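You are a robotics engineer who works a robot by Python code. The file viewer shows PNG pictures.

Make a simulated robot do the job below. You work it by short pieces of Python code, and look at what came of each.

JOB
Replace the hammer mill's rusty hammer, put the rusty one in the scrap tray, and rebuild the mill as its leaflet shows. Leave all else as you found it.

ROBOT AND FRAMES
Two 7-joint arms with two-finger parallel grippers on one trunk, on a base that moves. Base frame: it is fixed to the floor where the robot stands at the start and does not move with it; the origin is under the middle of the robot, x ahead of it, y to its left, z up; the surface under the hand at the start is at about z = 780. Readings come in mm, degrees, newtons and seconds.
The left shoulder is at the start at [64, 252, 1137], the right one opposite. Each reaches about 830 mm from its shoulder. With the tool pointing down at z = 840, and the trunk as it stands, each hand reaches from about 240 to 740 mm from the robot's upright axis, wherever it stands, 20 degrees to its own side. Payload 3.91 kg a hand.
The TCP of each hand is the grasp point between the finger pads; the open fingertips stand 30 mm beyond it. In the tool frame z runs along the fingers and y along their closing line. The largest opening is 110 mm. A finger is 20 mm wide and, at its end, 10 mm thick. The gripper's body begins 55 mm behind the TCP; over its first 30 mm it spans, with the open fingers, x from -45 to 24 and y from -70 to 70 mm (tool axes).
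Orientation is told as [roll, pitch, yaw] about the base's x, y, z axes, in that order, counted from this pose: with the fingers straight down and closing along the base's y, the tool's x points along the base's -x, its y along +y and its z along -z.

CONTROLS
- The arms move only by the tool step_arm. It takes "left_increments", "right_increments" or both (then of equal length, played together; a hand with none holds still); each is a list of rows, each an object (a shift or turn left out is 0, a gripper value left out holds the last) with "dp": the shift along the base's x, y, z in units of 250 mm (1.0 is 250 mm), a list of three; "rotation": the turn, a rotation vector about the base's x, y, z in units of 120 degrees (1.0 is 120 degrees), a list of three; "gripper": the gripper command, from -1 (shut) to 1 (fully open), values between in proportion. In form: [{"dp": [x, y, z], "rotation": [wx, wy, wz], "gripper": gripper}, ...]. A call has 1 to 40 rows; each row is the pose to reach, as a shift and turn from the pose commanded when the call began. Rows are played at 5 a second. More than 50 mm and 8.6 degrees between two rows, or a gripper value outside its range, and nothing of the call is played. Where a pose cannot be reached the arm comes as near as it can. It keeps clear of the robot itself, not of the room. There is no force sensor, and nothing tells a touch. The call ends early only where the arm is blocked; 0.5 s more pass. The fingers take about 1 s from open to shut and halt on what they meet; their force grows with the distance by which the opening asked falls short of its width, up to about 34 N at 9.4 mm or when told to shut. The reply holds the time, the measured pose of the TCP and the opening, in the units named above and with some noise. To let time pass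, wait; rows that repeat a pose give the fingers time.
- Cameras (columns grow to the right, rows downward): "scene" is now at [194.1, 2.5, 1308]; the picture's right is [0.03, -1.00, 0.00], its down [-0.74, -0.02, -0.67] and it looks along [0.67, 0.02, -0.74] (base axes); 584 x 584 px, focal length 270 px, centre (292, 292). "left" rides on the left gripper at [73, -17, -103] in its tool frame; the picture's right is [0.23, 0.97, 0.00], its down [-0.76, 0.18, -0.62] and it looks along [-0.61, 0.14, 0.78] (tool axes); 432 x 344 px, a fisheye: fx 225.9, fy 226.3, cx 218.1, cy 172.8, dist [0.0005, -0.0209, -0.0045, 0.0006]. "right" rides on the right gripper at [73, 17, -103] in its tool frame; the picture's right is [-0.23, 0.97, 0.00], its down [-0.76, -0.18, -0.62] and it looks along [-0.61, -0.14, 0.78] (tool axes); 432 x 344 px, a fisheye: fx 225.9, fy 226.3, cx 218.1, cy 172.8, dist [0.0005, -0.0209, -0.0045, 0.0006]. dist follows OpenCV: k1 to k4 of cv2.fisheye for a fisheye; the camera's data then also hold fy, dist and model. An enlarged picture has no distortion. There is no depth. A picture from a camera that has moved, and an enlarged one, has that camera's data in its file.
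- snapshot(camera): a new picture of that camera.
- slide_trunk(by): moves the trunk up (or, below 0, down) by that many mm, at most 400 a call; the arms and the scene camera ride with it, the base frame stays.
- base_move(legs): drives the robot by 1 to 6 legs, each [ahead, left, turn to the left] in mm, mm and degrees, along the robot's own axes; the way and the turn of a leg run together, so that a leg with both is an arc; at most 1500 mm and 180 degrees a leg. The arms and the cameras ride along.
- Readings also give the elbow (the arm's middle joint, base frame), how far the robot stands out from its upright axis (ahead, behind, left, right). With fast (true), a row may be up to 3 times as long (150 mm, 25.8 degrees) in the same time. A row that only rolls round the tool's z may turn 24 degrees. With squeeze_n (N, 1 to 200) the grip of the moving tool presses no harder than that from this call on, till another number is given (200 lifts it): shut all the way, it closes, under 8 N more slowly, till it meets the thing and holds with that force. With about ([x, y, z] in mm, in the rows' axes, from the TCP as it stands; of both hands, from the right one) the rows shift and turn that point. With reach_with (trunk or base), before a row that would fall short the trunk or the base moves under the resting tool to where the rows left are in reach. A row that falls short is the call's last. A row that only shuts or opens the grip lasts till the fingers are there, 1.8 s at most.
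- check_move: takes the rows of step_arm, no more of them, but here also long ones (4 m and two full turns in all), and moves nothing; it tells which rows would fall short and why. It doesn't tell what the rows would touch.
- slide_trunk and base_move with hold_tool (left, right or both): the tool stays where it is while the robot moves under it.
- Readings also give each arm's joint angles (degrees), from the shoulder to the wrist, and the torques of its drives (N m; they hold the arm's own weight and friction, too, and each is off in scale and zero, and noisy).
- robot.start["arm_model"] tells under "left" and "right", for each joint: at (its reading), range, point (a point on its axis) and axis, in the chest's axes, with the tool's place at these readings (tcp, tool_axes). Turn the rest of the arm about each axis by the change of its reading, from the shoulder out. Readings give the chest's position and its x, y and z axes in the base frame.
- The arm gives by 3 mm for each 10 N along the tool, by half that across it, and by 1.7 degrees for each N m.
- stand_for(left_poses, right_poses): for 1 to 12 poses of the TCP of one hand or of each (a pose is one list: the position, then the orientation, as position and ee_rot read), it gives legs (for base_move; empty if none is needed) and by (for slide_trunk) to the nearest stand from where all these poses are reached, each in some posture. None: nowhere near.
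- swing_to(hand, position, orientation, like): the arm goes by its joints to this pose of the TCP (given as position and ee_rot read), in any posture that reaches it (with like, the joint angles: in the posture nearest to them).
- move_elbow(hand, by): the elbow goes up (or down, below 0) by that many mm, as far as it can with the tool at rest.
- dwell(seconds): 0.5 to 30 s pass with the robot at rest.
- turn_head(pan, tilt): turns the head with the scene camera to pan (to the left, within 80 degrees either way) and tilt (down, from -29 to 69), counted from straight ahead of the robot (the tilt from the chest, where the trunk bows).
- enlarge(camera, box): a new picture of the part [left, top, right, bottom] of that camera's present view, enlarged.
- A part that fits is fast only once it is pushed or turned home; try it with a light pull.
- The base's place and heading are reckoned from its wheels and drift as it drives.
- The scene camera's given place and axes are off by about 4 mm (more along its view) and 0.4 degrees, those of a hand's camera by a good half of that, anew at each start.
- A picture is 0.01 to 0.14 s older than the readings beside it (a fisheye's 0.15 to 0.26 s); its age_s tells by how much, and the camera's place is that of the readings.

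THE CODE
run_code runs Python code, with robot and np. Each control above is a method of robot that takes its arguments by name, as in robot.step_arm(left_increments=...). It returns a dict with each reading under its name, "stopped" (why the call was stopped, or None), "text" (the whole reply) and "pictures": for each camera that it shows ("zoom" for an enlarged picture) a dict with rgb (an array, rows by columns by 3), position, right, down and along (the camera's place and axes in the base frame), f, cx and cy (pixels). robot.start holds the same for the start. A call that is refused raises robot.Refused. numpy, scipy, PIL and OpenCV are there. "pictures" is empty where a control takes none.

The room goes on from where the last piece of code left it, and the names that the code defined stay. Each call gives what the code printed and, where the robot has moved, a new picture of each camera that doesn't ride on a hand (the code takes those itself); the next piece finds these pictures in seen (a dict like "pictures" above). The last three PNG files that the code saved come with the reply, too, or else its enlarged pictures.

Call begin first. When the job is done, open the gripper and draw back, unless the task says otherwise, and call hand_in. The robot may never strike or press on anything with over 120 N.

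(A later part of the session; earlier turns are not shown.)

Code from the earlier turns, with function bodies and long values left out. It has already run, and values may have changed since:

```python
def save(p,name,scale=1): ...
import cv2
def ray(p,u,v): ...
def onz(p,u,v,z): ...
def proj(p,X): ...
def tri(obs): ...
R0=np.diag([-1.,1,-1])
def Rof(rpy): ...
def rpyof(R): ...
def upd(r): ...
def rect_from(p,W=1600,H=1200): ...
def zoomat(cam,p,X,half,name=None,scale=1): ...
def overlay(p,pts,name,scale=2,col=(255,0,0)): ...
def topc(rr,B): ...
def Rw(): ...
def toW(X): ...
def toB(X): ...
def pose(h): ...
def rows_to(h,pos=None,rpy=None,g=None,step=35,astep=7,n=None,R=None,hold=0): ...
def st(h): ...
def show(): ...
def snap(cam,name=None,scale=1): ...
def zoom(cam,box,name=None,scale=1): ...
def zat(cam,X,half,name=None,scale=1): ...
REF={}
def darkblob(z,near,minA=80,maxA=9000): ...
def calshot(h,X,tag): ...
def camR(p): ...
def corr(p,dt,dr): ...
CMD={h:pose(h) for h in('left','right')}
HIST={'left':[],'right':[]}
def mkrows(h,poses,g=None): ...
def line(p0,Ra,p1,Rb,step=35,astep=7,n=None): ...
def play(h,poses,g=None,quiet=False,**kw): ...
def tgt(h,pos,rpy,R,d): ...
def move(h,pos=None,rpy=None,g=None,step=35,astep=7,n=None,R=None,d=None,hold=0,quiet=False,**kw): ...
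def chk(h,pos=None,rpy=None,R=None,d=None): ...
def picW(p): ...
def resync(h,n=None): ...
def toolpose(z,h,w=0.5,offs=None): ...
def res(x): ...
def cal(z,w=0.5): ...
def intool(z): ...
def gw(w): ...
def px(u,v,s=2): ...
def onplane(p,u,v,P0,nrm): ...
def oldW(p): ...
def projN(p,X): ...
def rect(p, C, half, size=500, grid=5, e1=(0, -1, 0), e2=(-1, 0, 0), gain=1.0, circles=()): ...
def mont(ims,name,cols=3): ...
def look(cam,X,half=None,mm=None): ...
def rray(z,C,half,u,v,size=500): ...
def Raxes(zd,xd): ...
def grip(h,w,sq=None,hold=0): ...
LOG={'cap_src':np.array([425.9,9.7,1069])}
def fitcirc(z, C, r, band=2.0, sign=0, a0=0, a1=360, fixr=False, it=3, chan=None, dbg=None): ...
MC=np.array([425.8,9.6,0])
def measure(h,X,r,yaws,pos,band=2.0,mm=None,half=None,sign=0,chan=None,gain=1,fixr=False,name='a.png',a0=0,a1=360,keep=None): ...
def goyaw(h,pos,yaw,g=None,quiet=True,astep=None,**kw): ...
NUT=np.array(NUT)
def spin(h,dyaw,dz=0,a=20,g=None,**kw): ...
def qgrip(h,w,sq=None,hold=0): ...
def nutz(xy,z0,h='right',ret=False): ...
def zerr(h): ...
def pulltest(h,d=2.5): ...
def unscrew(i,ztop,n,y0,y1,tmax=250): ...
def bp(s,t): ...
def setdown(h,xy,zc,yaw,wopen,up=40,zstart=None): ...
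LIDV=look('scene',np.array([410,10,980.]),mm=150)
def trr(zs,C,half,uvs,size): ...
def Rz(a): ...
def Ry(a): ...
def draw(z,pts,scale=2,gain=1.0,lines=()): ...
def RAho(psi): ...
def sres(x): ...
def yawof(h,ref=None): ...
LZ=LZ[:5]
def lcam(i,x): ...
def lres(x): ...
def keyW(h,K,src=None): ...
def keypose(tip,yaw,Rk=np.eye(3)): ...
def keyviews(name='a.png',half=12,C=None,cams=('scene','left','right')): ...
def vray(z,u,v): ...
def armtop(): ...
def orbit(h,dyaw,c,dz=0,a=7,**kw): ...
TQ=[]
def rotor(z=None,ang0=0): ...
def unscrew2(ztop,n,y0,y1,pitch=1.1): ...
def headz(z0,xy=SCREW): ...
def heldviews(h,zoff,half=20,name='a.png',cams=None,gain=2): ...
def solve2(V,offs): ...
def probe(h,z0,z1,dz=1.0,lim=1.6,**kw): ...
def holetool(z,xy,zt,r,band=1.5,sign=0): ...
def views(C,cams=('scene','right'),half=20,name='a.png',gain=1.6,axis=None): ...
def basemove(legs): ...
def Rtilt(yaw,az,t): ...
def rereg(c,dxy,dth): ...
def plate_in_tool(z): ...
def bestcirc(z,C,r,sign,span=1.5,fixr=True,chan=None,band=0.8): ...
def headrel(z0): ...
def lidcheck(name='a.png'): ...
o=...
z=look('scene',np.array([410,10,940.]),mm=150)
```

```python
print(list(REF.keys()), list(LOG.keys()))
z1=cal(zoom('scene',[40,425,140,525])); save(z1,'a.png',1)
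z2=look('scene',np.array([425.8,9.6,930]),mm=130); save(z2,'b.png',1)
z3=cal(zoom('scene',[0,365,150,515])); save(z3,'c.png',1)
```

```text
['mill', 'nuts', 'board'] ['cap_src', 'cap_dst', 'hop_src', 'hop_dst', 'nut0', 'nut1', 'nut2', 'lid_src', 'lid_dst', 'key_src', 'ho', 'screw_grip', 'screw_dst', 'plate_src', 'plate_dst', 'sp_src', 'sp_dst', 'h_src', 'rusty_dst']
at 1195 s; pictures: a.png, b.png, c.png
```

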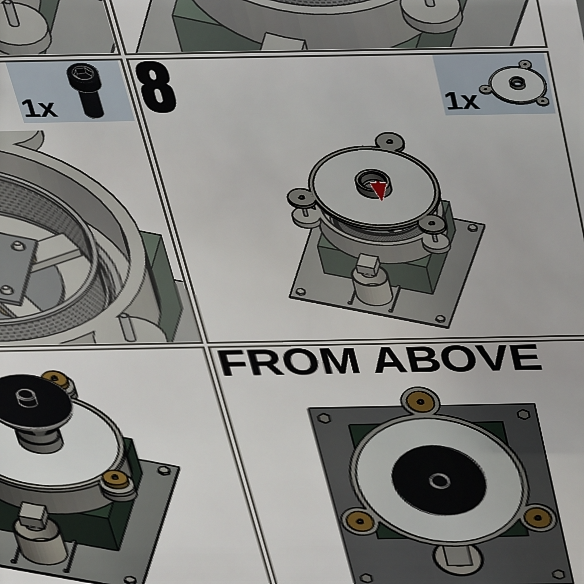

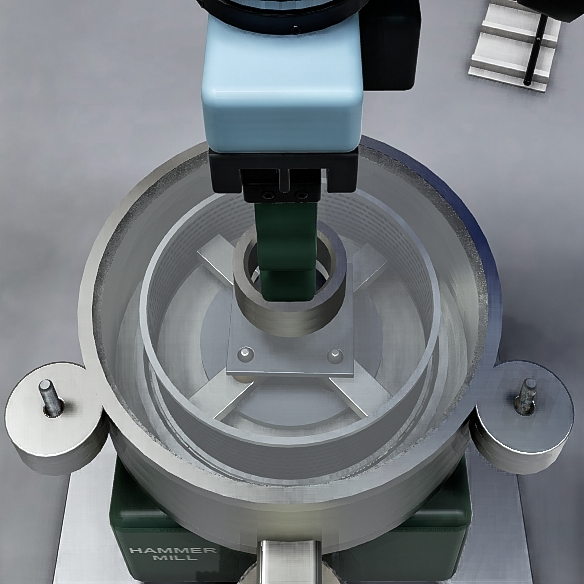

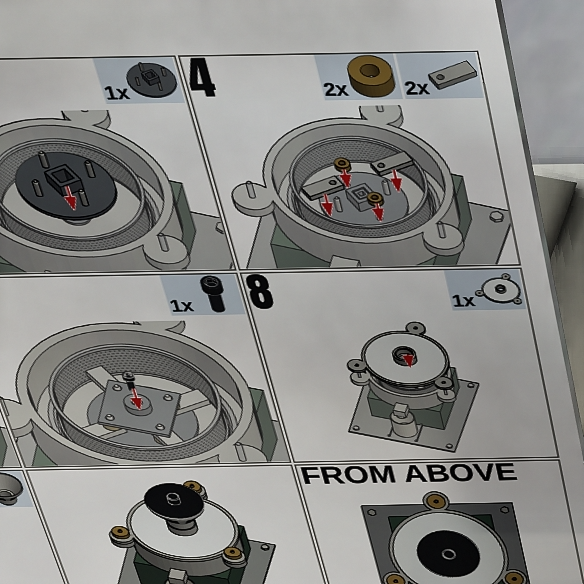

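```python
qgrip('right',100,hold=0)
P=measure('right',[425.9,9.8,958.3],25.8,[-90,-180,0],[425.8,9.6,1010],band=2,name='a.png')
print(P)
```

```text
-90 [424.35   9.43 958.3 ] 25.91 0.75
   -180 [424.89  10.28 958.3 ] 25.8 0.67
   0 [425.6    9.82 958.3 ] 25.8 0.85
tri [424.96  10.03 959.33] [0.49, 0.41, 0.16]
[424.96  10.03 959.33]
at 1201 s; pictures: scene, a.png
```

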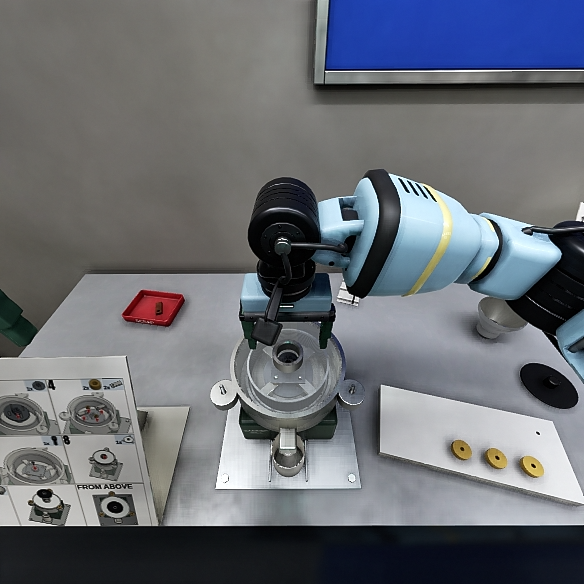

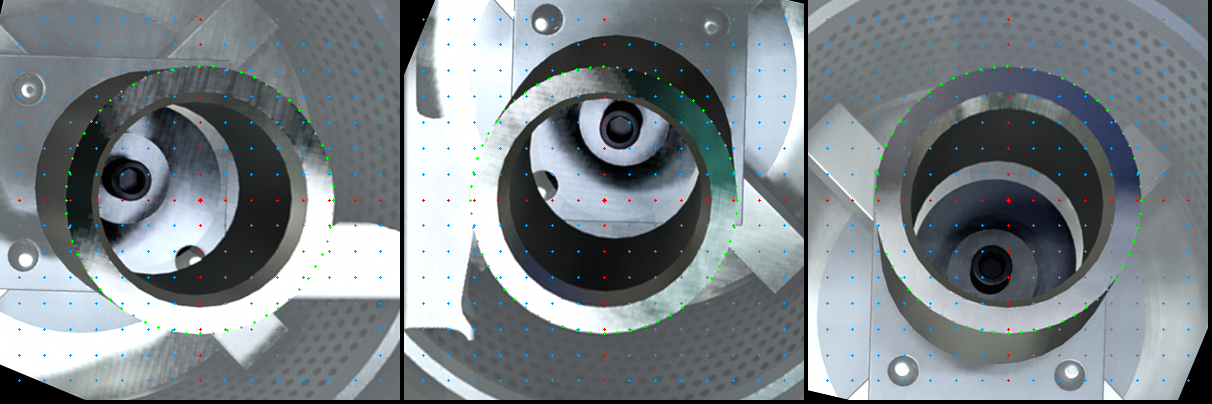

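```python
print(NUT)
ST={}
ims=[]
for i,yaws in [(0,[-20,-110,-200]),(1,[-20,-110,-200]),(2,[-20,-110,-200])]:
    xy=np.array(NUT[i][:2]); zs=[]
    goyaw('right',[*xy,1010],yaws[0] if i!=1 else yaws[-1])
    for yw in (yaws if i!=1 else yaws[::-1]):
        goyaw('right',None,yw); upd(robot.dwell(seconds=0.5)); z=look('right',np.array([*xy,945]),mm=32); zs.append(z)
        ims.append(rect(z,[*xy,957],12,size=300))
    ST[i]=zs
mont(ims,'a.png',3)
mont([rect(z,[*NUT[i][:2],936],30,size=300) for i in range(3) for z in ST[i]],'b.png',3)
```

```text
[[367.76 -91.03 952.  ]
 [541.85   9.69 952.  ]
 [367.8  110.15 952.  ]]
Traceback (most recent call last):
  File "code128", line 6, in <module>
    goyaw('right',[*xy,1010],yaws[0] if i!=1 else yaws[-1])
    ~~~~~^^^^^^^^^^^^^^^^^^^^^^^^^^^^^^^^^^^^^^^^^^^^^^^^^^
  File "code37", line 22, in goyaw
    y0=yawof(h); p0=CMD[h][0]; p1=p0 if pos is None else np.array(pos,float); dist=np.linalg.norm(p1-p0)
  File "code61", line 2, in yawof
    y=rpyof(CMD[h][1])[2]; q7=ST['last'][h+'_joint angles'][6]
                              ~~^^^^^^^^
KeyError: 'last'
at 1201 s; pictures: none, as the robot has not moved
```

```python
ST={}; upd(robot.dwell(seconds=0.5)); show(); print(CMD['right'][0], yawof('right'))
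STV={}
ims=[]
for i,yaws in [(0,[-20,-110,-200]),(1,[-200,-110,-20]),(2,[-20,-110,-200])]:
    xy=np.array(NUT[i][:2]); zs=[]
    goyaw('right',[*xy,1010],yaws[0])
    for yw in yaws:
        goyaw('right',None,yw); upd(robot.dwell(seconds=0.5)); z=look('right',np.array([*xy,945]),mm=32); zs.append(z)
        ims.append(rect(z,[*xy,957],12,size=300))
    STV[i]=zs
mont(ims,'a.png',3)
mont([rect(z,[*NUT[i][:2],936],30,size=300) for i in range(3) for z in STV[i]],'b.png',3)
```

```text
t 1202.0 chest [  36.75    2.73 1174.1 ]
  left [ 329.4  330.2 1149.2] [-0.1 -0.1 10.1] w 109.7 q [136.6, 73.1, -78.6, 128.4, 117.0, -110.7, 71.2] elb [ 167.62  566.22 1219.9 ]
  right [ 426.1   10.  1009.9] [ 0.  0. -0.] w 99.8 q [111.5, 12.6, -81.0, 101.2, -90.8, 98.7, -91.8] elb [ 386.73 -294.89 1153.2 ]
[ 425.8    9.6 1010. ] 3.10739003382731e-29
at 1221 s; pictures: scene, a.png, b.png
```

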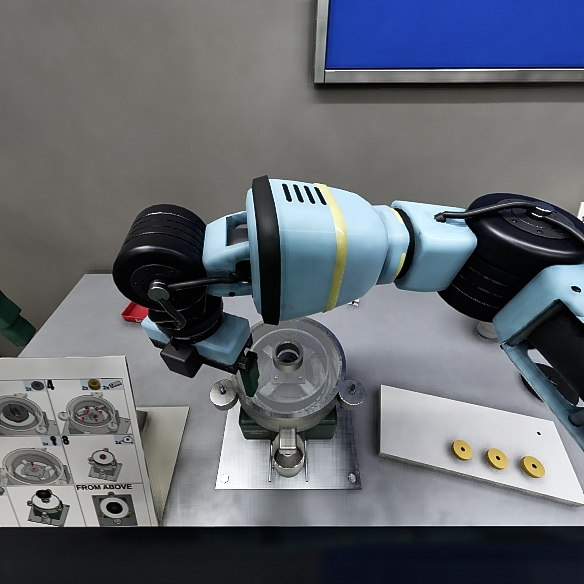

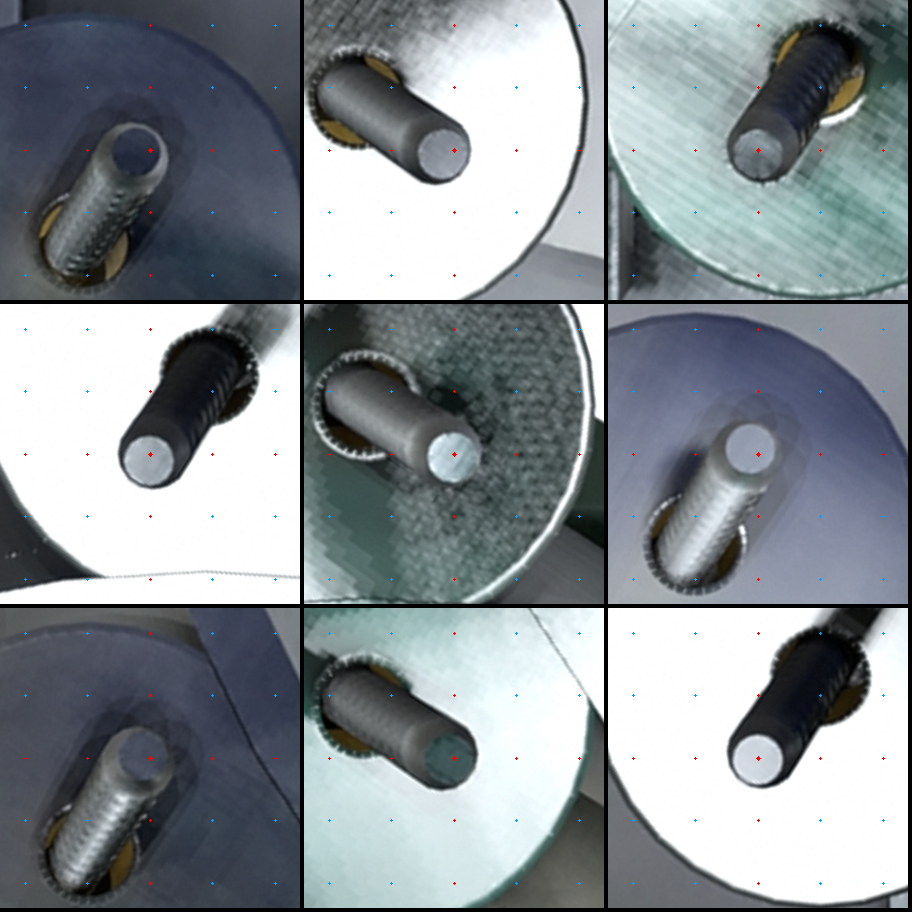

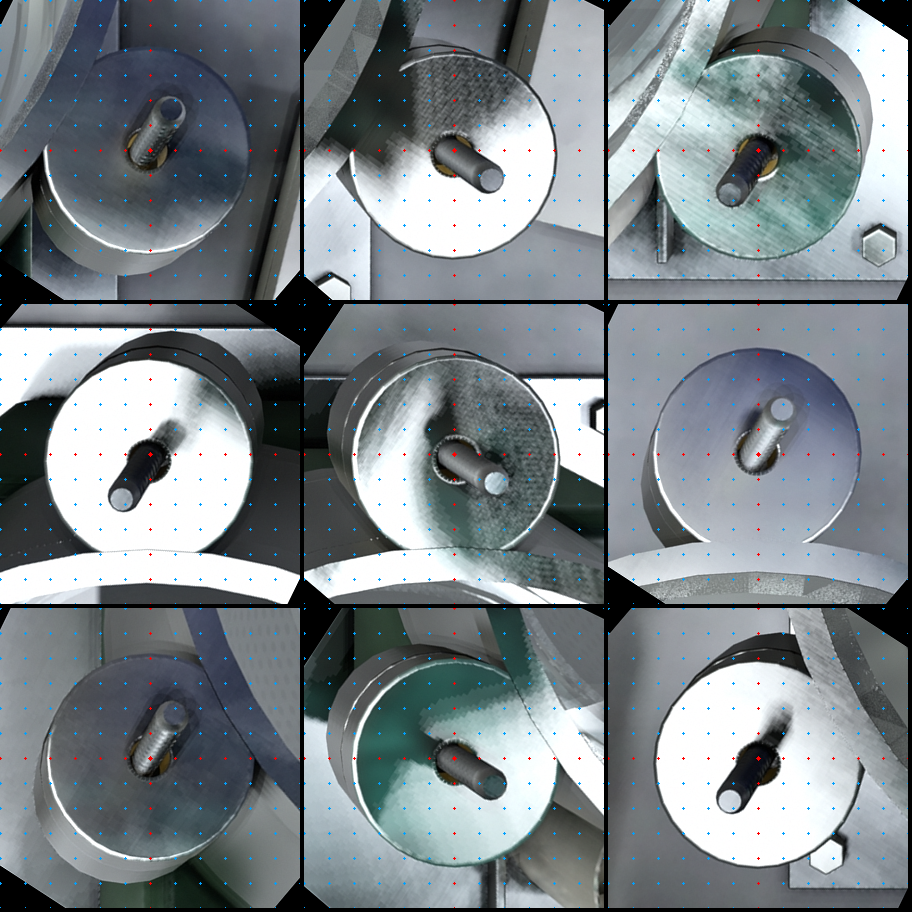

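```python
tipspx={0:[(136,151),(443-304,153),(758-608,154)],1:[(149,460-304),(452-304,457-304),(750-608,448-304)],2:[(143,755-608),(449-304,761-608),(757-608,761-608)]}
STUD2={}
for i in range(3):
    obs=[]
    for z,(u,v) in zip(STV[i],tipspx[i]):
        X=np.array([NUT[i][0]-(v-150)*24/300,NUT[i][1]-(u-150)*24/300,957]); obs.append((z,*proj(z,X)))
    P,e=tri(obs); STUD2[i]=P; print(i,P,e)
    obs=[]
    for z in STV[i]:
        C,rr,q=fitcirc(z,[*NUT[i][:2],936],20.5,2); obs.append((z,*proj(z,C))); print('   ',C,rr,q)
    print('  ear',tri(obs))
```

```text
0 [367.49 -90.42 956.55] [0.53, 0.13, 0.55]
    [367.71 -90.29 936.  ] 20.58708456265031 0.5083333333333333
    [366.64 -90.79 936.  ] 20.301819060885745 0.7416666666666667
    [366.47 -91.45 936.  ] 20.479512529307478 0.7333333333333334
  ear (array([366.97, -90.78, 936.47]), [0.83, 0.27, 0.85])
1 [541.82  10.06 957.55] [0.49, 0.06, 0.51]
    [540.22   9.92 936.  ] 20.410489816412383 0.825
    [540.77   9.69 936.  ] 20.284419628187894 0.4583333333333333
    [542.32   9.9  936.  ] 20.762129787332654 0.7916666666666666
  ear (array([541.24,  10.05, 937.8 ]), [0.65, 0.28, 0.5])
2 [367.72 110.52 957.14] [0.34, 0.15, 0.34]
    [368.42 109.92 936.  ] 20.6152777322636 0.49999999999999994
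    [366.66 109.66 936.  ] 20.027895525888233 0.6583333333333333
    [366.6  110.08 936.  ] 20.3864845759188 0.6916666666666667
  ear (array([367.36, 110.12, 937.84]), [0.45, 0.32, 0.47])
at 1221 s; pictures: none, as the robot has not moved
```

```python
print(LOG['lid_src'],LOG['lid_dst'])
def desc(n):
    v=globals()[n]
    if isinstance(v,dict) and 'rgb' in v: print(n,'pic',v['position'],v['rgb'].shape,v['f'])
    elif isinstance(v,(list,tuple)):
        print(n,len(v),[ (np.round(x['position']),round(x['f'])) if isinstance(x,dict) and 'rgb' in x else type(x).__name__ for x in v])
    elif isinstance(v,dict): print(n,{k:((np.round(x['position']),round(x['f'])) if isinstance(x,dict) and 'rgb' in x else type(x).__name__) for k,x in v.items()})
    else: print(n,v)
for n in ['LZ','LIDV','COL','LZ2','LV','zs1','zs2','LC','SV1','SV2','STUD','REF','OPEN0']: desc(n)
```

```text
[425.8   9.6 969.5] [ 565.  -300.   820.8]
LZ 11 [(array([ 354.,   -8., 1087.]), 976), (array([ 418.,  -66., 1089.]), 980), (array([ 387.,   73., 1088.]), 976), (array([ 484.,   61., 1088.]), 982), (array([ 456.,  -57., 1102.]), 952), (array([ 502.,    1., 1133.]), 933), (array([ 435.,   84., 1131.]), 922), (array([ 360.,   43., 1132.]), 919), (array([ 394.,  -59., 1131.]), 924), (array([ 374.,   -7., 1102.]), 881), (array([ 354.,   -8., 1101.]), 957)]
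LIDV pic [ 194.02    3.47 1317.7 ] (584, 584, 3) 707.5
COL [425.94   9.85 958.38]
LZ2 3 [(array([ 583., -224.,  983.]), 866), (array([ 621., -354.,  983.]), 872), (array([ 488., -309.,  983.]), 872)]
LV 3 [(array([ 179.,    1., 1349.]), 1610), (array([ 179.,    1., 1349.]), 1610), (array([ 444.,   85., 1113.]), 468)]
zs1 pic [ 191.02    3.33 1324.  ] (584, 584, 3) 992.3
zs2 pic [ 191.02    3.33 1324.  ] (584, 584, 3) 1610.0
LC [ 367.  220. 1044.]
SV1 pic [ 410.45 -311.36 1022.24] (432, 432, 3) 918.9
SV2 pic [ 410.45 -311.36 1022.24] (432, 432, 3) 1076.7
STUD 3 ['ndarray', 'ndarray', 'ndarray']
REF {'mill': (array([ 192.,    3., 1321.]), 734), 'nuts': (array([ 192.,    3., 1321.]), 896), 'board': (array([ 192.,    3., 1321.]), 737)}
OPEN0 pic [ 191.93    3.42 1321.7 ] (584, 584, 3) 1610.0
at 1221 s; pictures: none, as the robot has not moved
```

```python
ims=[]
for z in LZ:
    o=z['position']; d=z['along']; X=o+d*((940-o[2])/d[2]); print(np.round(o),np.round(X))
    ims.append(cv2.resize(z['rgb'],(300,300)))
mont(ims,'a.png',4)
save(LIDV,'b.png',1)
```

```text
[ 354.   -8. 1087.] [468.  19. 940.]
[ 418.  -66. 1089.] [432.  52. 940.]
[ 387.   73. 1088.] [451. -25. 940.]
[ 484.   61. 1088.] [397. -20. 940.]
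[ 456.  -57. 1102.] [407.  63. 940.]
[ 502.    1. 1133.] [350.  19. 940.]
[ 435.   84. 1131.] [417. -68. 940.]
[ 360.   43. 1132.] [497. -26. 940.]
[ 394.  -59. 1131.] [464.  78. 940.]
[ 374.   -7. 1102.] [499.  23. 940.]
[ 354.   -8. 1101.] [479.  21. 940.]
at 1221 s; pictures: a.png, b.png
```

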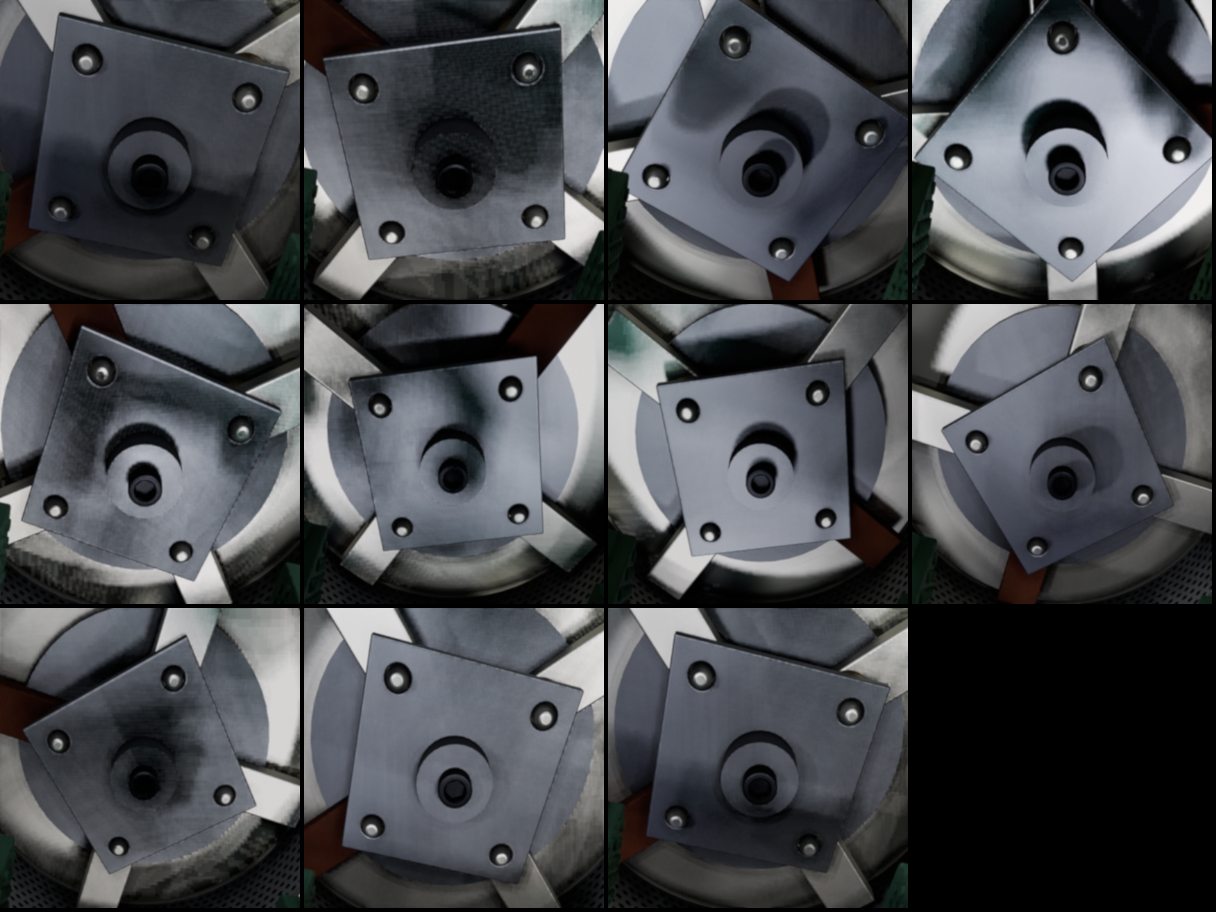

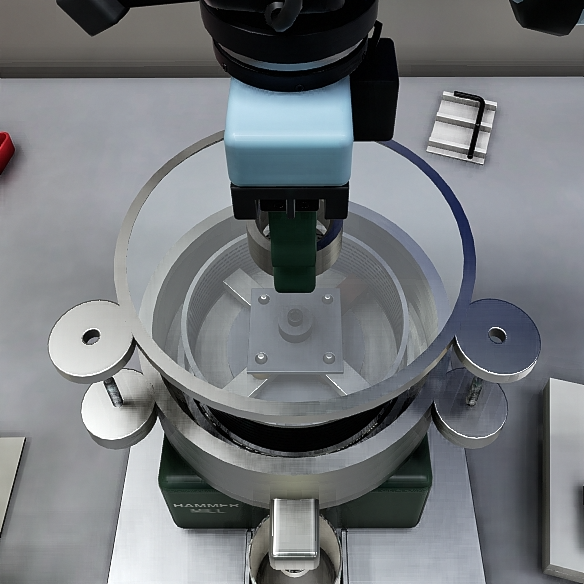

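```python
goyaw('right',[367.8,0,1020],-110)
goyaw('right',[330,-260,1020],-20)
goyaw('right',[316.1,-293.7,875],-20)
qgrip('right',60)
NB={}
NB[0]=measure('right',[316.1,-293.7,820],15,[-20,-110,-200],[316.1,-293.7,875],band=3,chan=(1,0,-1),sign=-1)
show()
```

```text
-20 [ 316.88 -293.07  820.  ] 14.88 0.65
   -110 [ 316.87 -293.35  820.  ] 14.87 0.7
   -200 [ 316.41 -293.13  820.  ] 14.83 0.81
tri [ 316.76 -293.15  820.33] [0.16, 0.21, 0.22]
t 1233.7 chest [  37.85    2.57 1172.8 ]
  left [ 329.6  330.8 1149.2] [-0.1  0.1 10.1] w 109.7 q [136.2, 73.1, -78.9, 128.5, 116.7, -110.5, 71.1] elb [ 169.65  562.89 1216.6 ]
  right [ 316.7 -294.1  874.9] [  0.    0.1 160.2] w 59.3 q [80.8, 73.0, -77.0, 138.7, -110.4, 84.6, 85.3] elb [ 163.84 -558.95 1103.4 ]
at 1234 s; pictures: scene, a.png
```

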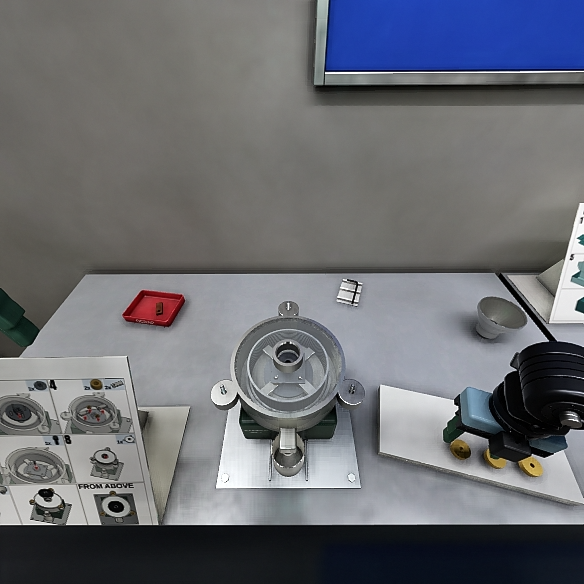

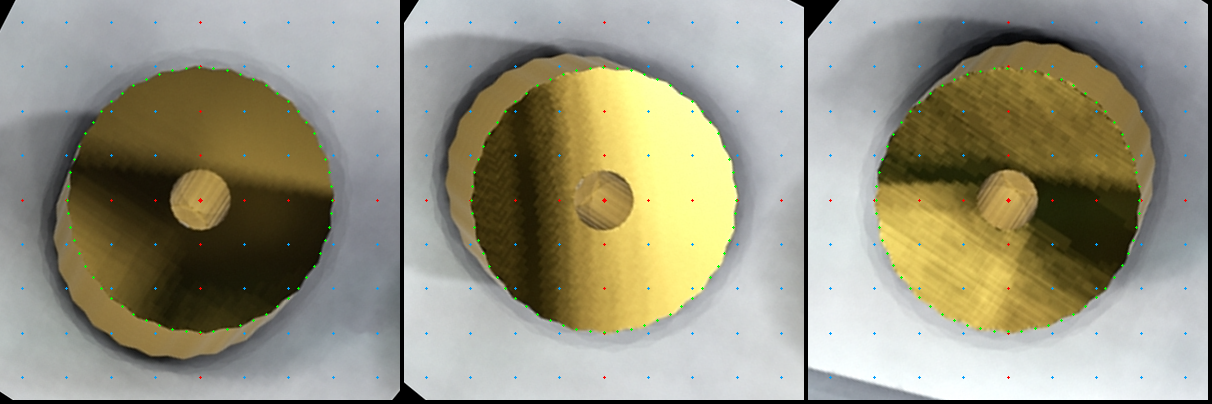

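```python
def picknut(P,yaw=-110):
    goyaw('right',[P[0],P[1],875],yaw); qgrip('right',44)
    move('right',[P[0],P[1],850],quiet=True,step=20)
    r=move('right',[P[0],P[1],P[2]+19.3],quiet=True,step=10); print('err',r['err'])
    r=qgrip('right',0,sq=200,hold=1); print('w',r['right_width'])
    move('right',d=[0,0,30],quiet=True,step=15); upd(robot.dwell(seconds=0.5))
    return nutintool()
def nutintool():
    p,R=pose('right'); X=p+R@np.array([0,0,19.3])
    z=look('right',X,mm=22); C,rr,q=fitcirc(z,X,14.85,3,-1,chan=(1,0,-1))
    C2,r2,q2=fitcirc(z,C,3.35,1.0,0)
    p,R=z['state']['right']
    print('nut in tool',R.T@(C-p),round(rr,2),round(q,2),'hole',R.T@(C2-p),round(r2,2),round(q2,2))
    mont([rect(z,C,22,size=400,circles=[rr,r2])],'a.png',1)
    return z
print(np.array(HIST['right'])[-10:].mean(0),len(HIST['right']))
z=picknut(NB[0])
```

```text
[-0.35 -0.75 -0.13  0.09  0.08  0.19] 39
err [-1.27 -0.68 -0.53  0.09 -0.03  0.37]
w 28.8
nut in tool [ 1.27  0.09 19.3 ] 14.34 0.35 hole [ 1.65  0.31 19.3 ] 3.31 1.0
at 1242 s; pictures: scene, a.png
```

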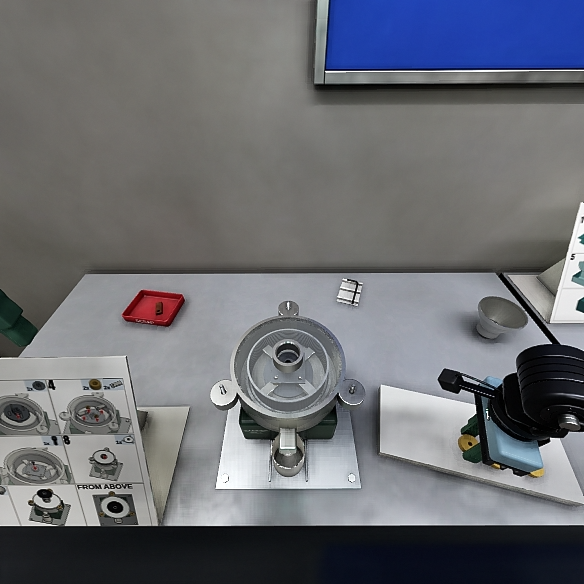

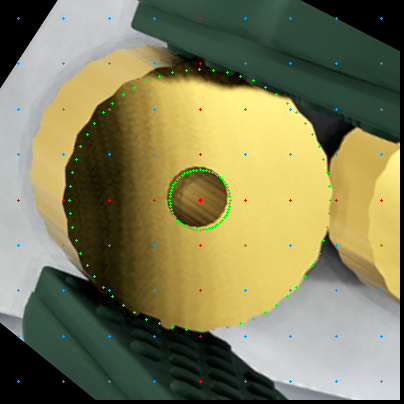

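```python
def nuttool(z,zt=19.3):
    q=intool(z)
    C,rr,qq=fitcirc(q,[0.5,0,zt],3.35,2.0,0)
    print('hole in tool',C,round(rr,2),round(qq,2)); return C
NT=nuttool(z)
print(np.array(HIST['right'])[-8:].mean(0),np.array(HIST['right']).mean(0))
resync('right',12)
goyaw('right',[316.8,-293,1010],-110)
STP={0:np.array([367.6,-90.7,956.8]),1:np.array([541.8,9.9,957.2]),2:np.array([367.75,110.35,957.1])}
def over(i,NT,yaw,z):
    R=Rz(yaw)@R0 ; off=R@np.array([NT[0],NT[1],0]); return np.array([STP[i][0]-off[0],STP[i][1]-off[1],z])
print(Rz(-110)@R0-CMD['right'][1])
r=goyaw('right',over(0,NT,-20,1010),-20); print(r['err'])
r=move('right',over(0,NT,-20,997),quiet=True); print(r['err'])
V=views(np.array([*STP[0][:2],965]),half=25)
```

```text
hole in tool [ 0.79  0.07 19.3 ] 3.32 1.0
[-0.04 -0.56 -0.11  0.05  0.07  0.26] [-0.02 -0.22  0.14  0.03  0.02  0.13]
resync right [-0.11 -0.72  0.13  0.08  0.06  0.23] 12
[[ 0.  0. -0.]
 [ 0. -0.  0.]
 [-0.  0. -0.]]
[ 0.63 -0.12 -0.5  -0.   -0.   -0.03]
[-0.47 -0.27  0.1   0.09 -0.03 -0.13]
at 1247 s; pictures: scene, a.png
```

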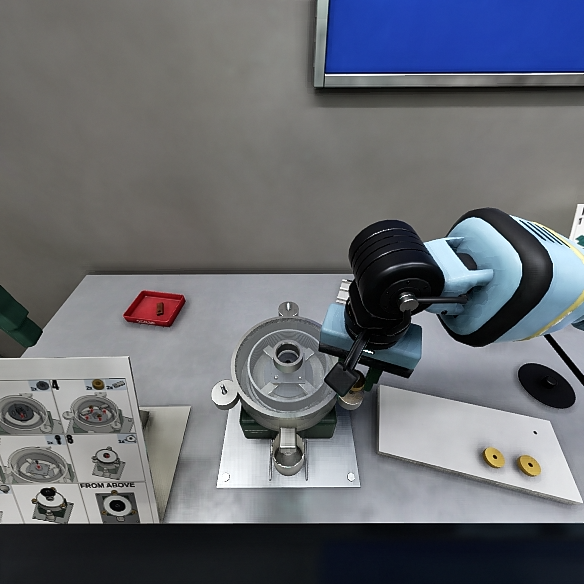

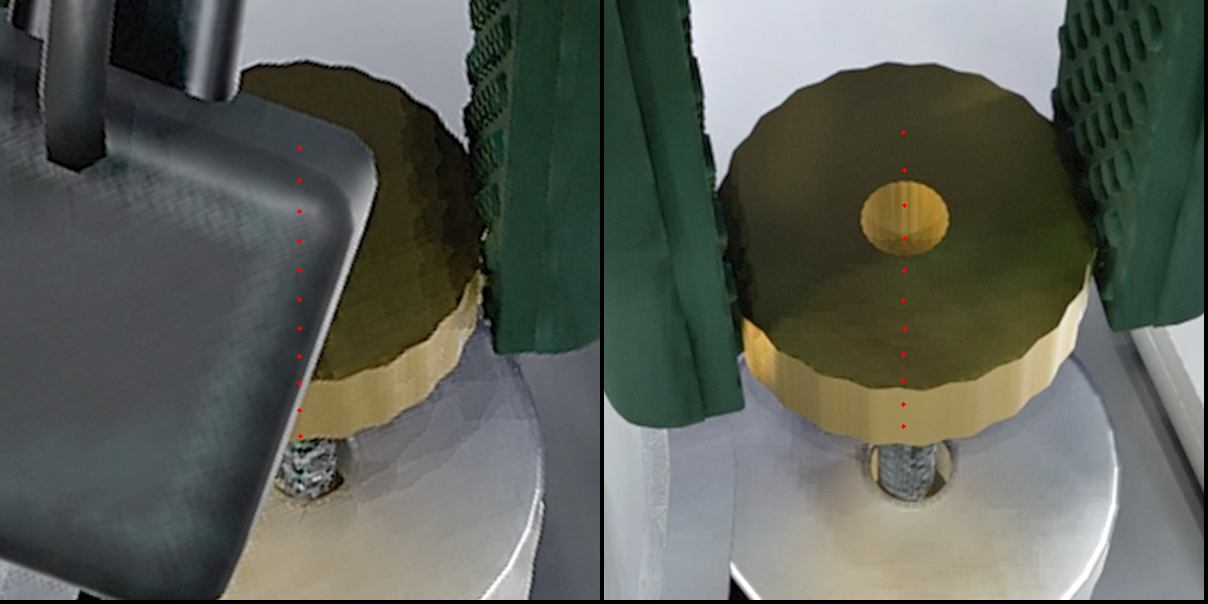

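```python
o=probe('right',993,988,dz=1,lim=1.6); print(o[:,:2].T)
if o[-1,0]<=988.01 and o[-1,1]<1.3:
    o=probe('right',986,978,dz=2,lim=1.6); print(o[:,:2].T)
    if o[-1,1]<1.3:
        o=probe('right',977,972,dz=1,lim=1.6); print(o[:,:2].T)
show()
V=views(np.array([*STP[0][:2],950]),half=25)
```

```text
[[993.   992.   991.   990.   989.   988.  ]
 [  0.55  -0.55   0.55   0.4    0.3   -0.3 ]]
[[986.   984.   982.   980.   978.  ]
 [ -0.15  -0.5   -0.1   -0.8    0.2 ]]
[[977.   976.   975.   974.   973.  ]
 [ -0.    -0.9    0.1    1.16   2.11]]
t 1254.4 chest [  36.14    1.38 1177.2 ]
  left [ 329.   329.6 1148.2] [-0.1  0.1 10.1] w 109.7 q [135.6, 73.3, -79.3, 128.7, 116.2, -110.0, 70.9] elb [ 167.6   563.69 1217.8 ]
  right [368.8 -90.3 975.1] [  0.1  -0.1 -20.1] w 28.8 q [104.3, 31.1, -81.1, 124.4, -94.1, 97.8, -67.4] elb [ 350.09 -396.36 1129.6 ]
at 1254 s; pictures: scene, a.png
```

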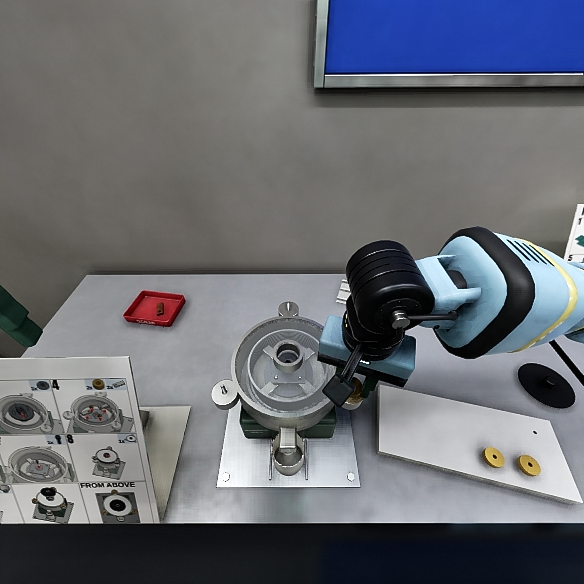

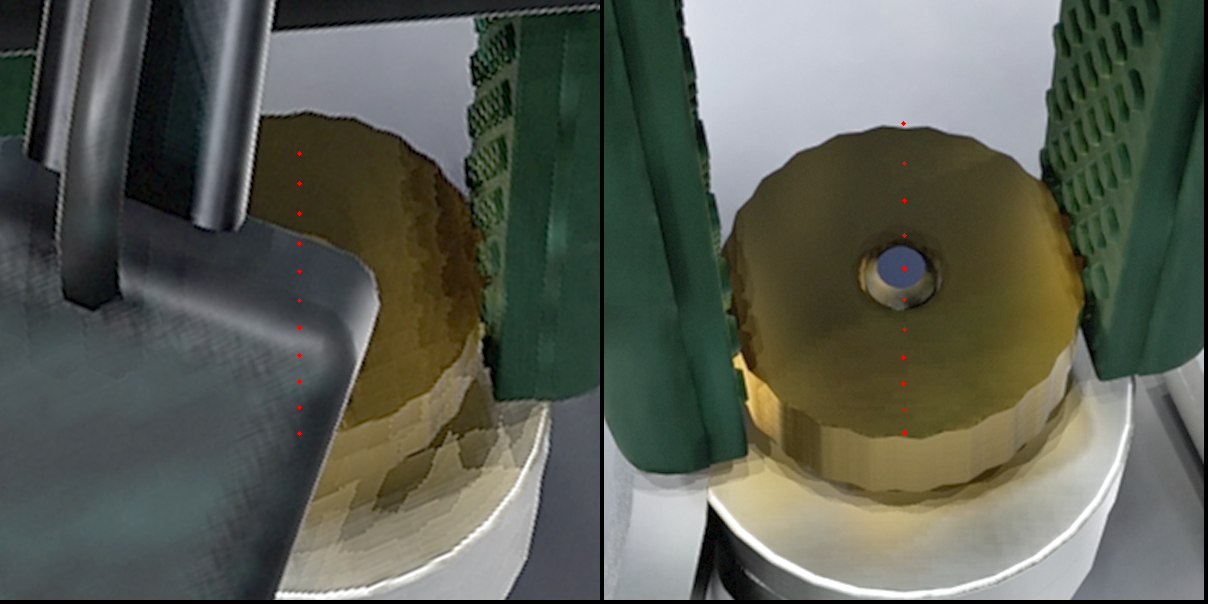

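```python
def turnnut(i,NT,y1,zrate=1.0,step=45,tlim=0.3,verbose=True):
    out=[]; y=yawof('right'); H0=list(HIST['right'])
    while y>y1+1e-6:
        yn=max(y1,y-step); z0=CMD['right'][0][2]; n=int(np.ceil((y-yn)/20))
        ps=[(over(i,NT,y+(yn-y)*k/n,z0+(yn-y)*k/n/360*zrate),Rz(y+(yn-y)*k/n)@R0) for k in range(1,n+1)]
        r=play('right',ps,None,True); y=yn
        if r['bad']: break
        out.append((y,CMD['right'][0][2],r['err'][2],r['err'][5],r['right_joint torques'][6]))
        if abs(r['right_joint torques'][6]-T7)>tlim: break
    HIST['right']=H0; out=np.array(out)
    if verbose: print(np.round(out.T,2))
    return out
T7=0.0
print([round(upd(robot.dwell(seconds=0.5))['right_joint torques'][6],3) for k in range(3)], TQ if not callable(TQ) else '')
move('right',over(0,NT,-20,973.8),quiet=True); HIST['right'].pop()
o=turnnut(0,NT,-245,tlim=0.5)
print(pulltest('right',3.5)); move('right',d=[0,0,-2.5],quiet=True); HIST['right'].pop()
print(CMD['right'][0])
```

```text
[0.07, 0.11, 0.03] [(np.float64(1.9999999999999996), np.float64(-0.09973794676443012), 0.17, 3.9), (np.float64(4.0), np.float64(0.00034906585040006164), 0.12, 3.9), (np.float64(6.0), np.float64(0.0005235987756001791), 0.21, 3.9), (np.float64(8.000000000000002), np.float64(-0.199475741221147), 0.22, 3.9), (np.float64(10.0), np.float64(-0.2999999238455717), 0.12, 3.9), (np.float64(12.000000000000004), np.float64(-0.09982534015093368), 0.13, 3.9), (np.float64(14.000000000000005), np.float64(-0.00017453292520099408), 0.2, 3.9), (np.float64(16.000000000000007), np.float64(-0.09999977153680725), 0.16, 3.9), (np.float64(18.000000000000007), np.float64(-0.10034863430904993), 0.18, 3.9), (np.float64(20.00000000000001), np.float64(-0.30052260877020237), 0.23, 3.9)]
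[[ -65.   -110.   -155.   -200.   -245.  ]
 [ 973.68  973.55  973.42  973.3   973.18]
 [   1.32    2.45    2.47    1.8     1.82]
 [  -0.03    0.07   -0.03   -0.03    0.07]
 [   0.2     0.15    0.18    0.14    0.18]]
(np.float64(-1.3776433046467673), np.float64(0.0))
[367.33 -89.95 974.17]
at 1262 s; pictures: scene
```

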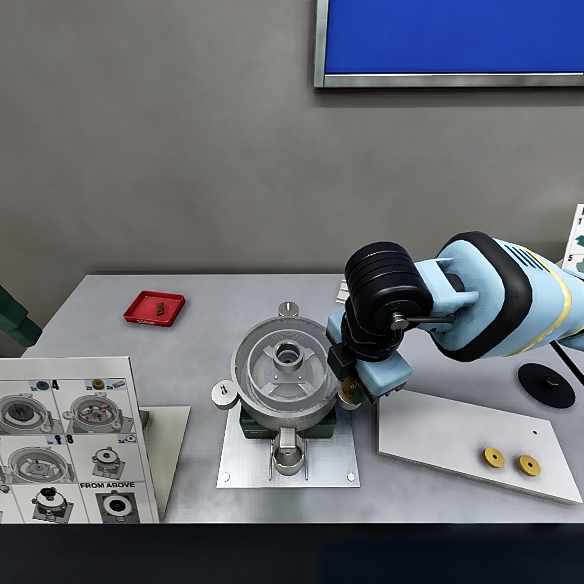

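```python
YR={0:(55,-245),1:(32,-268),2:(64,-236)}
Z0=np.zeros(3)
def stroke(i,ztop,step=60,tlim=0.22,press=0.3):
    y0,y1=YR[i]
    qgrip('right',42); m=nutz(STP[i][:2],ztop); print('seen',m,'expected',round(ztop,2))
    if m[2]>0.5 and abs(m[0]-ztop)<2: ztop=0.6*ztop+0.4*m[0]
    goyaw('right',None,yawof('right')) 
    move('right',[*STP[i][:2],max(ztop,952)+19.3+press],quiet=True)
    spin('right',y0-yawof('right')); qgrip('right',0)
    move('right',d=[0,0,-press],quiet=True); HIST['right'].pop()
    o=turnnut(i,Z0,y1,step=step,tlim=tlim)
    return ztop+(o[-1,0]-y0)/360,o
T7=0.17
zt=955.4
for k in range(3):
    zt,o=stroke(0,zt)
    if o[-1,0]>YR[0][1]+1 or abs(o[-1,4]-T7)>0.22: break
print(zt)
```

```text
seen (np.float64(953.41), np.float64(14.83), 0.88) expected 955.4
[[  -5.    -65.   -125.   -185.   -245.  ]
 [ 973.74  973.57  973.4   973.24  973.07]
 [   0.36    0.33    0.4     0.36    0.33]
 [  -0.23   -0.13   -0.33   -0.23   -0.23]
 [   0.02    0.19    0.12    0.1     0.06]]
seen (np.float64(953.29), np.float64(14.84), 0.94) expected 953.77
[[  -5.    -65.   -125.   -185.   -245.  ]
 [ 972.71  972.55  972.38  972.21  972.05]
 [  -0.31   -0.25   -0.28   -0.21   -0.15]
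 [  -0.03   -0.03   -0.33   -0.33   -0.03]
 [   0.05    0.06    0.09    0.11    0.15]]
seen (np.float64(953.18), np.float64(14.92), 0.84) expected 952.75
[[  -5.    -65.   -125.   -185.   -245.  ]
 [ 972.05  971.89  971.72  971.55  971.39]
 [   0.15    0.11    0.08    0.35    0.31]
 [  -0.03   -0.43   -0.33   -0.23   -0.03]
 [   0.      0.19    0.08    0.07    0.21]]
952.0857066666666
at 1294 s; pictures: scene, 2364_zoom.png, 2377_zoom.png, 2390_zoom.png
```

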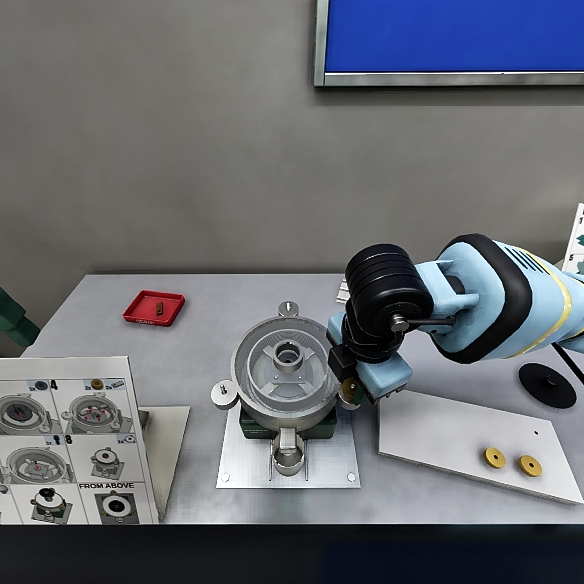

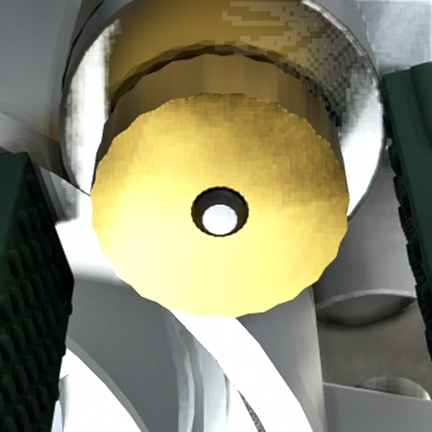

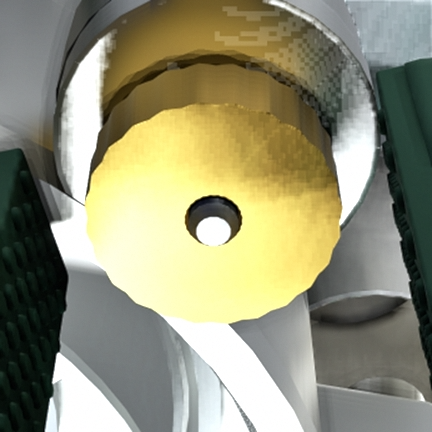

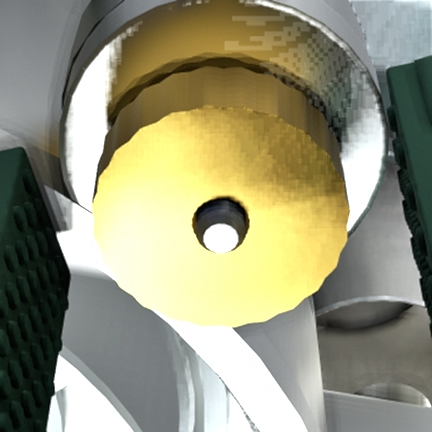

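```python
T7=0.11
zt,o=stroke(0,zt,step=20,tlim=0.25)
print(zt)
```

```text
seen (np.float64(953.1), np.float64(14.96), 0.96) expected 952.09
[[  35.     15.     -5.    -25.    -45.    -65.    -85.   -105.   -125.
  -145.   -165.   -185.   -205.   -225.   -245.  ]
 [ 971.74  971.68  971.62  971.57  971.51  971.46  971.4   971.35  971.29
   971.24  971.18  971.12  971.07  971.01  970.96]
 [   0.86    0.82    0.88    0.83   -0.11   -0.06   -0.1    -0.05   -0.09
    -0.04   -0.08   -0.12   -0.07   -0.11   -0.06]
 [  -0.03   -0.03   -0.33   -0.03   -0.03   -0.13   -0.23   -0.53   -0.13
    -0.13    0.07   -0.13   -0.03   -0.63   -0.13]
 [  -0.03    0.22    0.17    0.19    0.12    0.2     0.09    0.18   -0.02
     0.13    0.14    0.13    0.14    0.12    0.18]]
951.6580906666666
at 1309 s; pictures: scene, 2404_zoom.png
```

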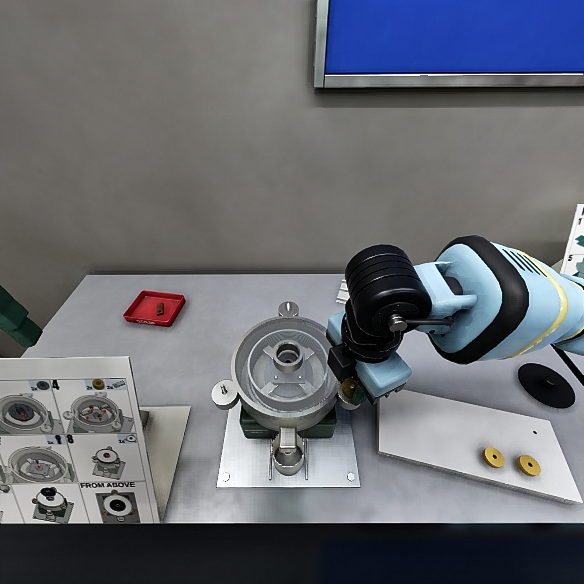

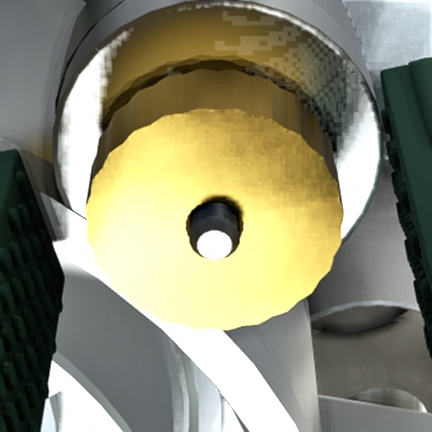

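```python
T7=0.12
zt,o=stroke(0,952.0,step=15,tlim=0.25)
print(zt)
```

```text
seen (np.float64(952.87), np.float64(14.92), 0.92) expected 952.0
[[ 40.    25.    10.  ]
 [971.61 971.56 971.52]
 [ -1.21  -1.16  -0.62]
 [  0.07   0.17   0.37]
 [  0.21   0.31   0.4 ]]
952.223
at 1317 s; pictures: scene, 2428_zoom.png
```

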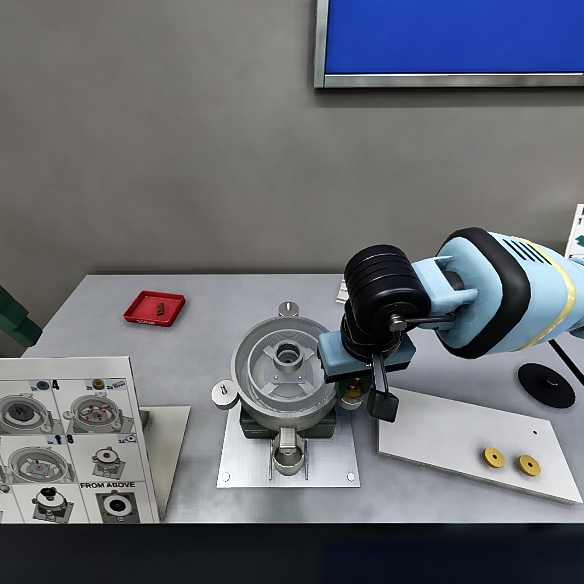

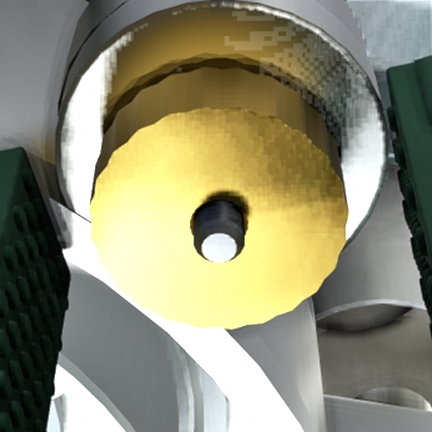

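```python
print([round(upd(robot.dwell(seconds=0.5))['right_joint torques'][6],3) for k in range(4)])
qgrip('right',44); print([round(upd(robot.dwell(seconds=0.5))['right_joint torques'][6],3) for k in range(4)])
print(nutz(STP[0][:2],952))
move('right',[*STP[0][:2],1015],quiet=True)
goyaw('right',[320,-300,1015],-20)
goyaw('right',[304,-346.7,875],-20); qgrip('right',60)
NB[1]=measure('right',[304,-346.7,820],15,[-20,-200,-110],[304,-346.7,875],band=3,chan=(1,0,-1),sign=-1,name='b.png')
print(np.array(HIST['right'])[-8:].mean(0))
```

```text
[0.16, 0.27, 0.12, 0.14]
[0.01, 0.05, 0.1, 0.12]
(np.float64(952.21), np.float64(14.89), 0.75)
   -20 [ 303.58 -347.    820.  ] 14.93 0.61
   -200 [ 302.43 -347.24  820.  ] 15.02 0.52
   -110 [ 302.99 -347.53  820.  ] 14.98 0.8
tri [ 303.08 -347.15  820.82] [0.4, 0.43, 0.13]
[-0.55  0.52 -0.63 -0.08  0.02 -0.14]
at 1331 s; pictures: scene, b.png
```

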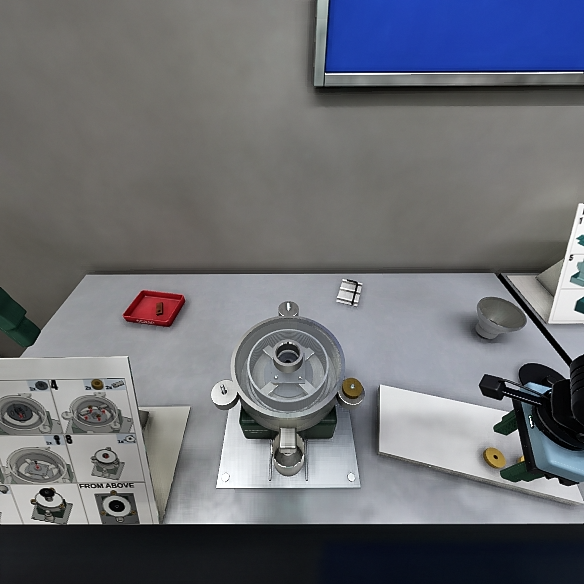

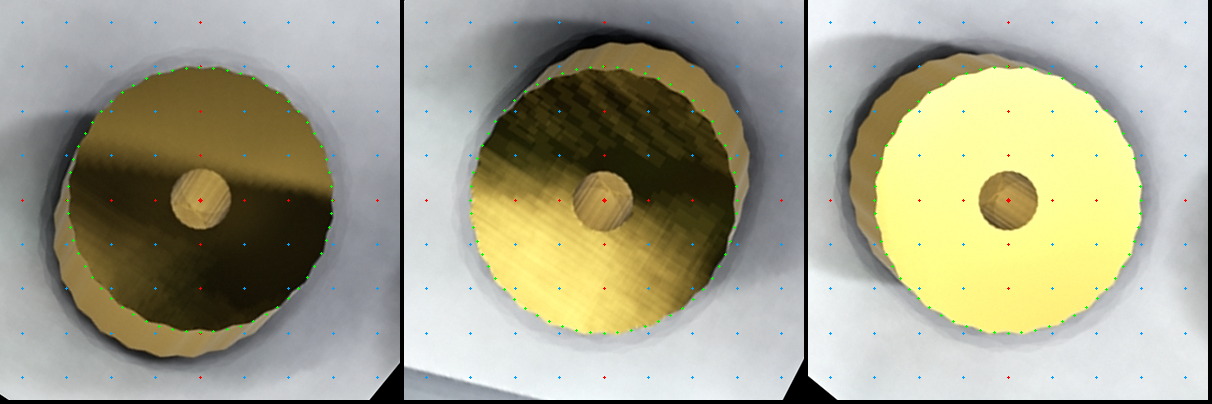

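```python
z=picknut(np.array([303.1,-347.2,820.4]))
NT=nuttool(z)
goyaw('right',[303,-347,1015],-110)
goyaw('right',[480,-130,1015],-90)
r=goyaw('right',over(1,NT,-90,1010),-90); print(r['err'])
r=move('right',over(1,NT,-90,997),quiet=True); print(r['err'])
print(np.array(HIST['right'])[-8:].mean(0))
V=views(np.array([*STP[1][:2],965]),half=25)
```

```text
err [-0.82  0.67 -1.    0.09 -0.03 -0.23]
w 29.0
nut in tool [-1.08  0.13 19.3 ] 15.0 0.58 hole [-1.05  0.18 19.3 ] 3.38 1.0
hole in tool [-0.15 -0.07 19.3 ] 3.36 1.0
[-0.33  1.39 -1.2  -0.1   0.1  -0.13]
[ 0.84  1.35 -1.5  -0.1   0.1  -0.13]
[-0.3   0.43 -1.1   0.04  0.02 -0.19]
at 1342 s; pictures: scene, a.png
```

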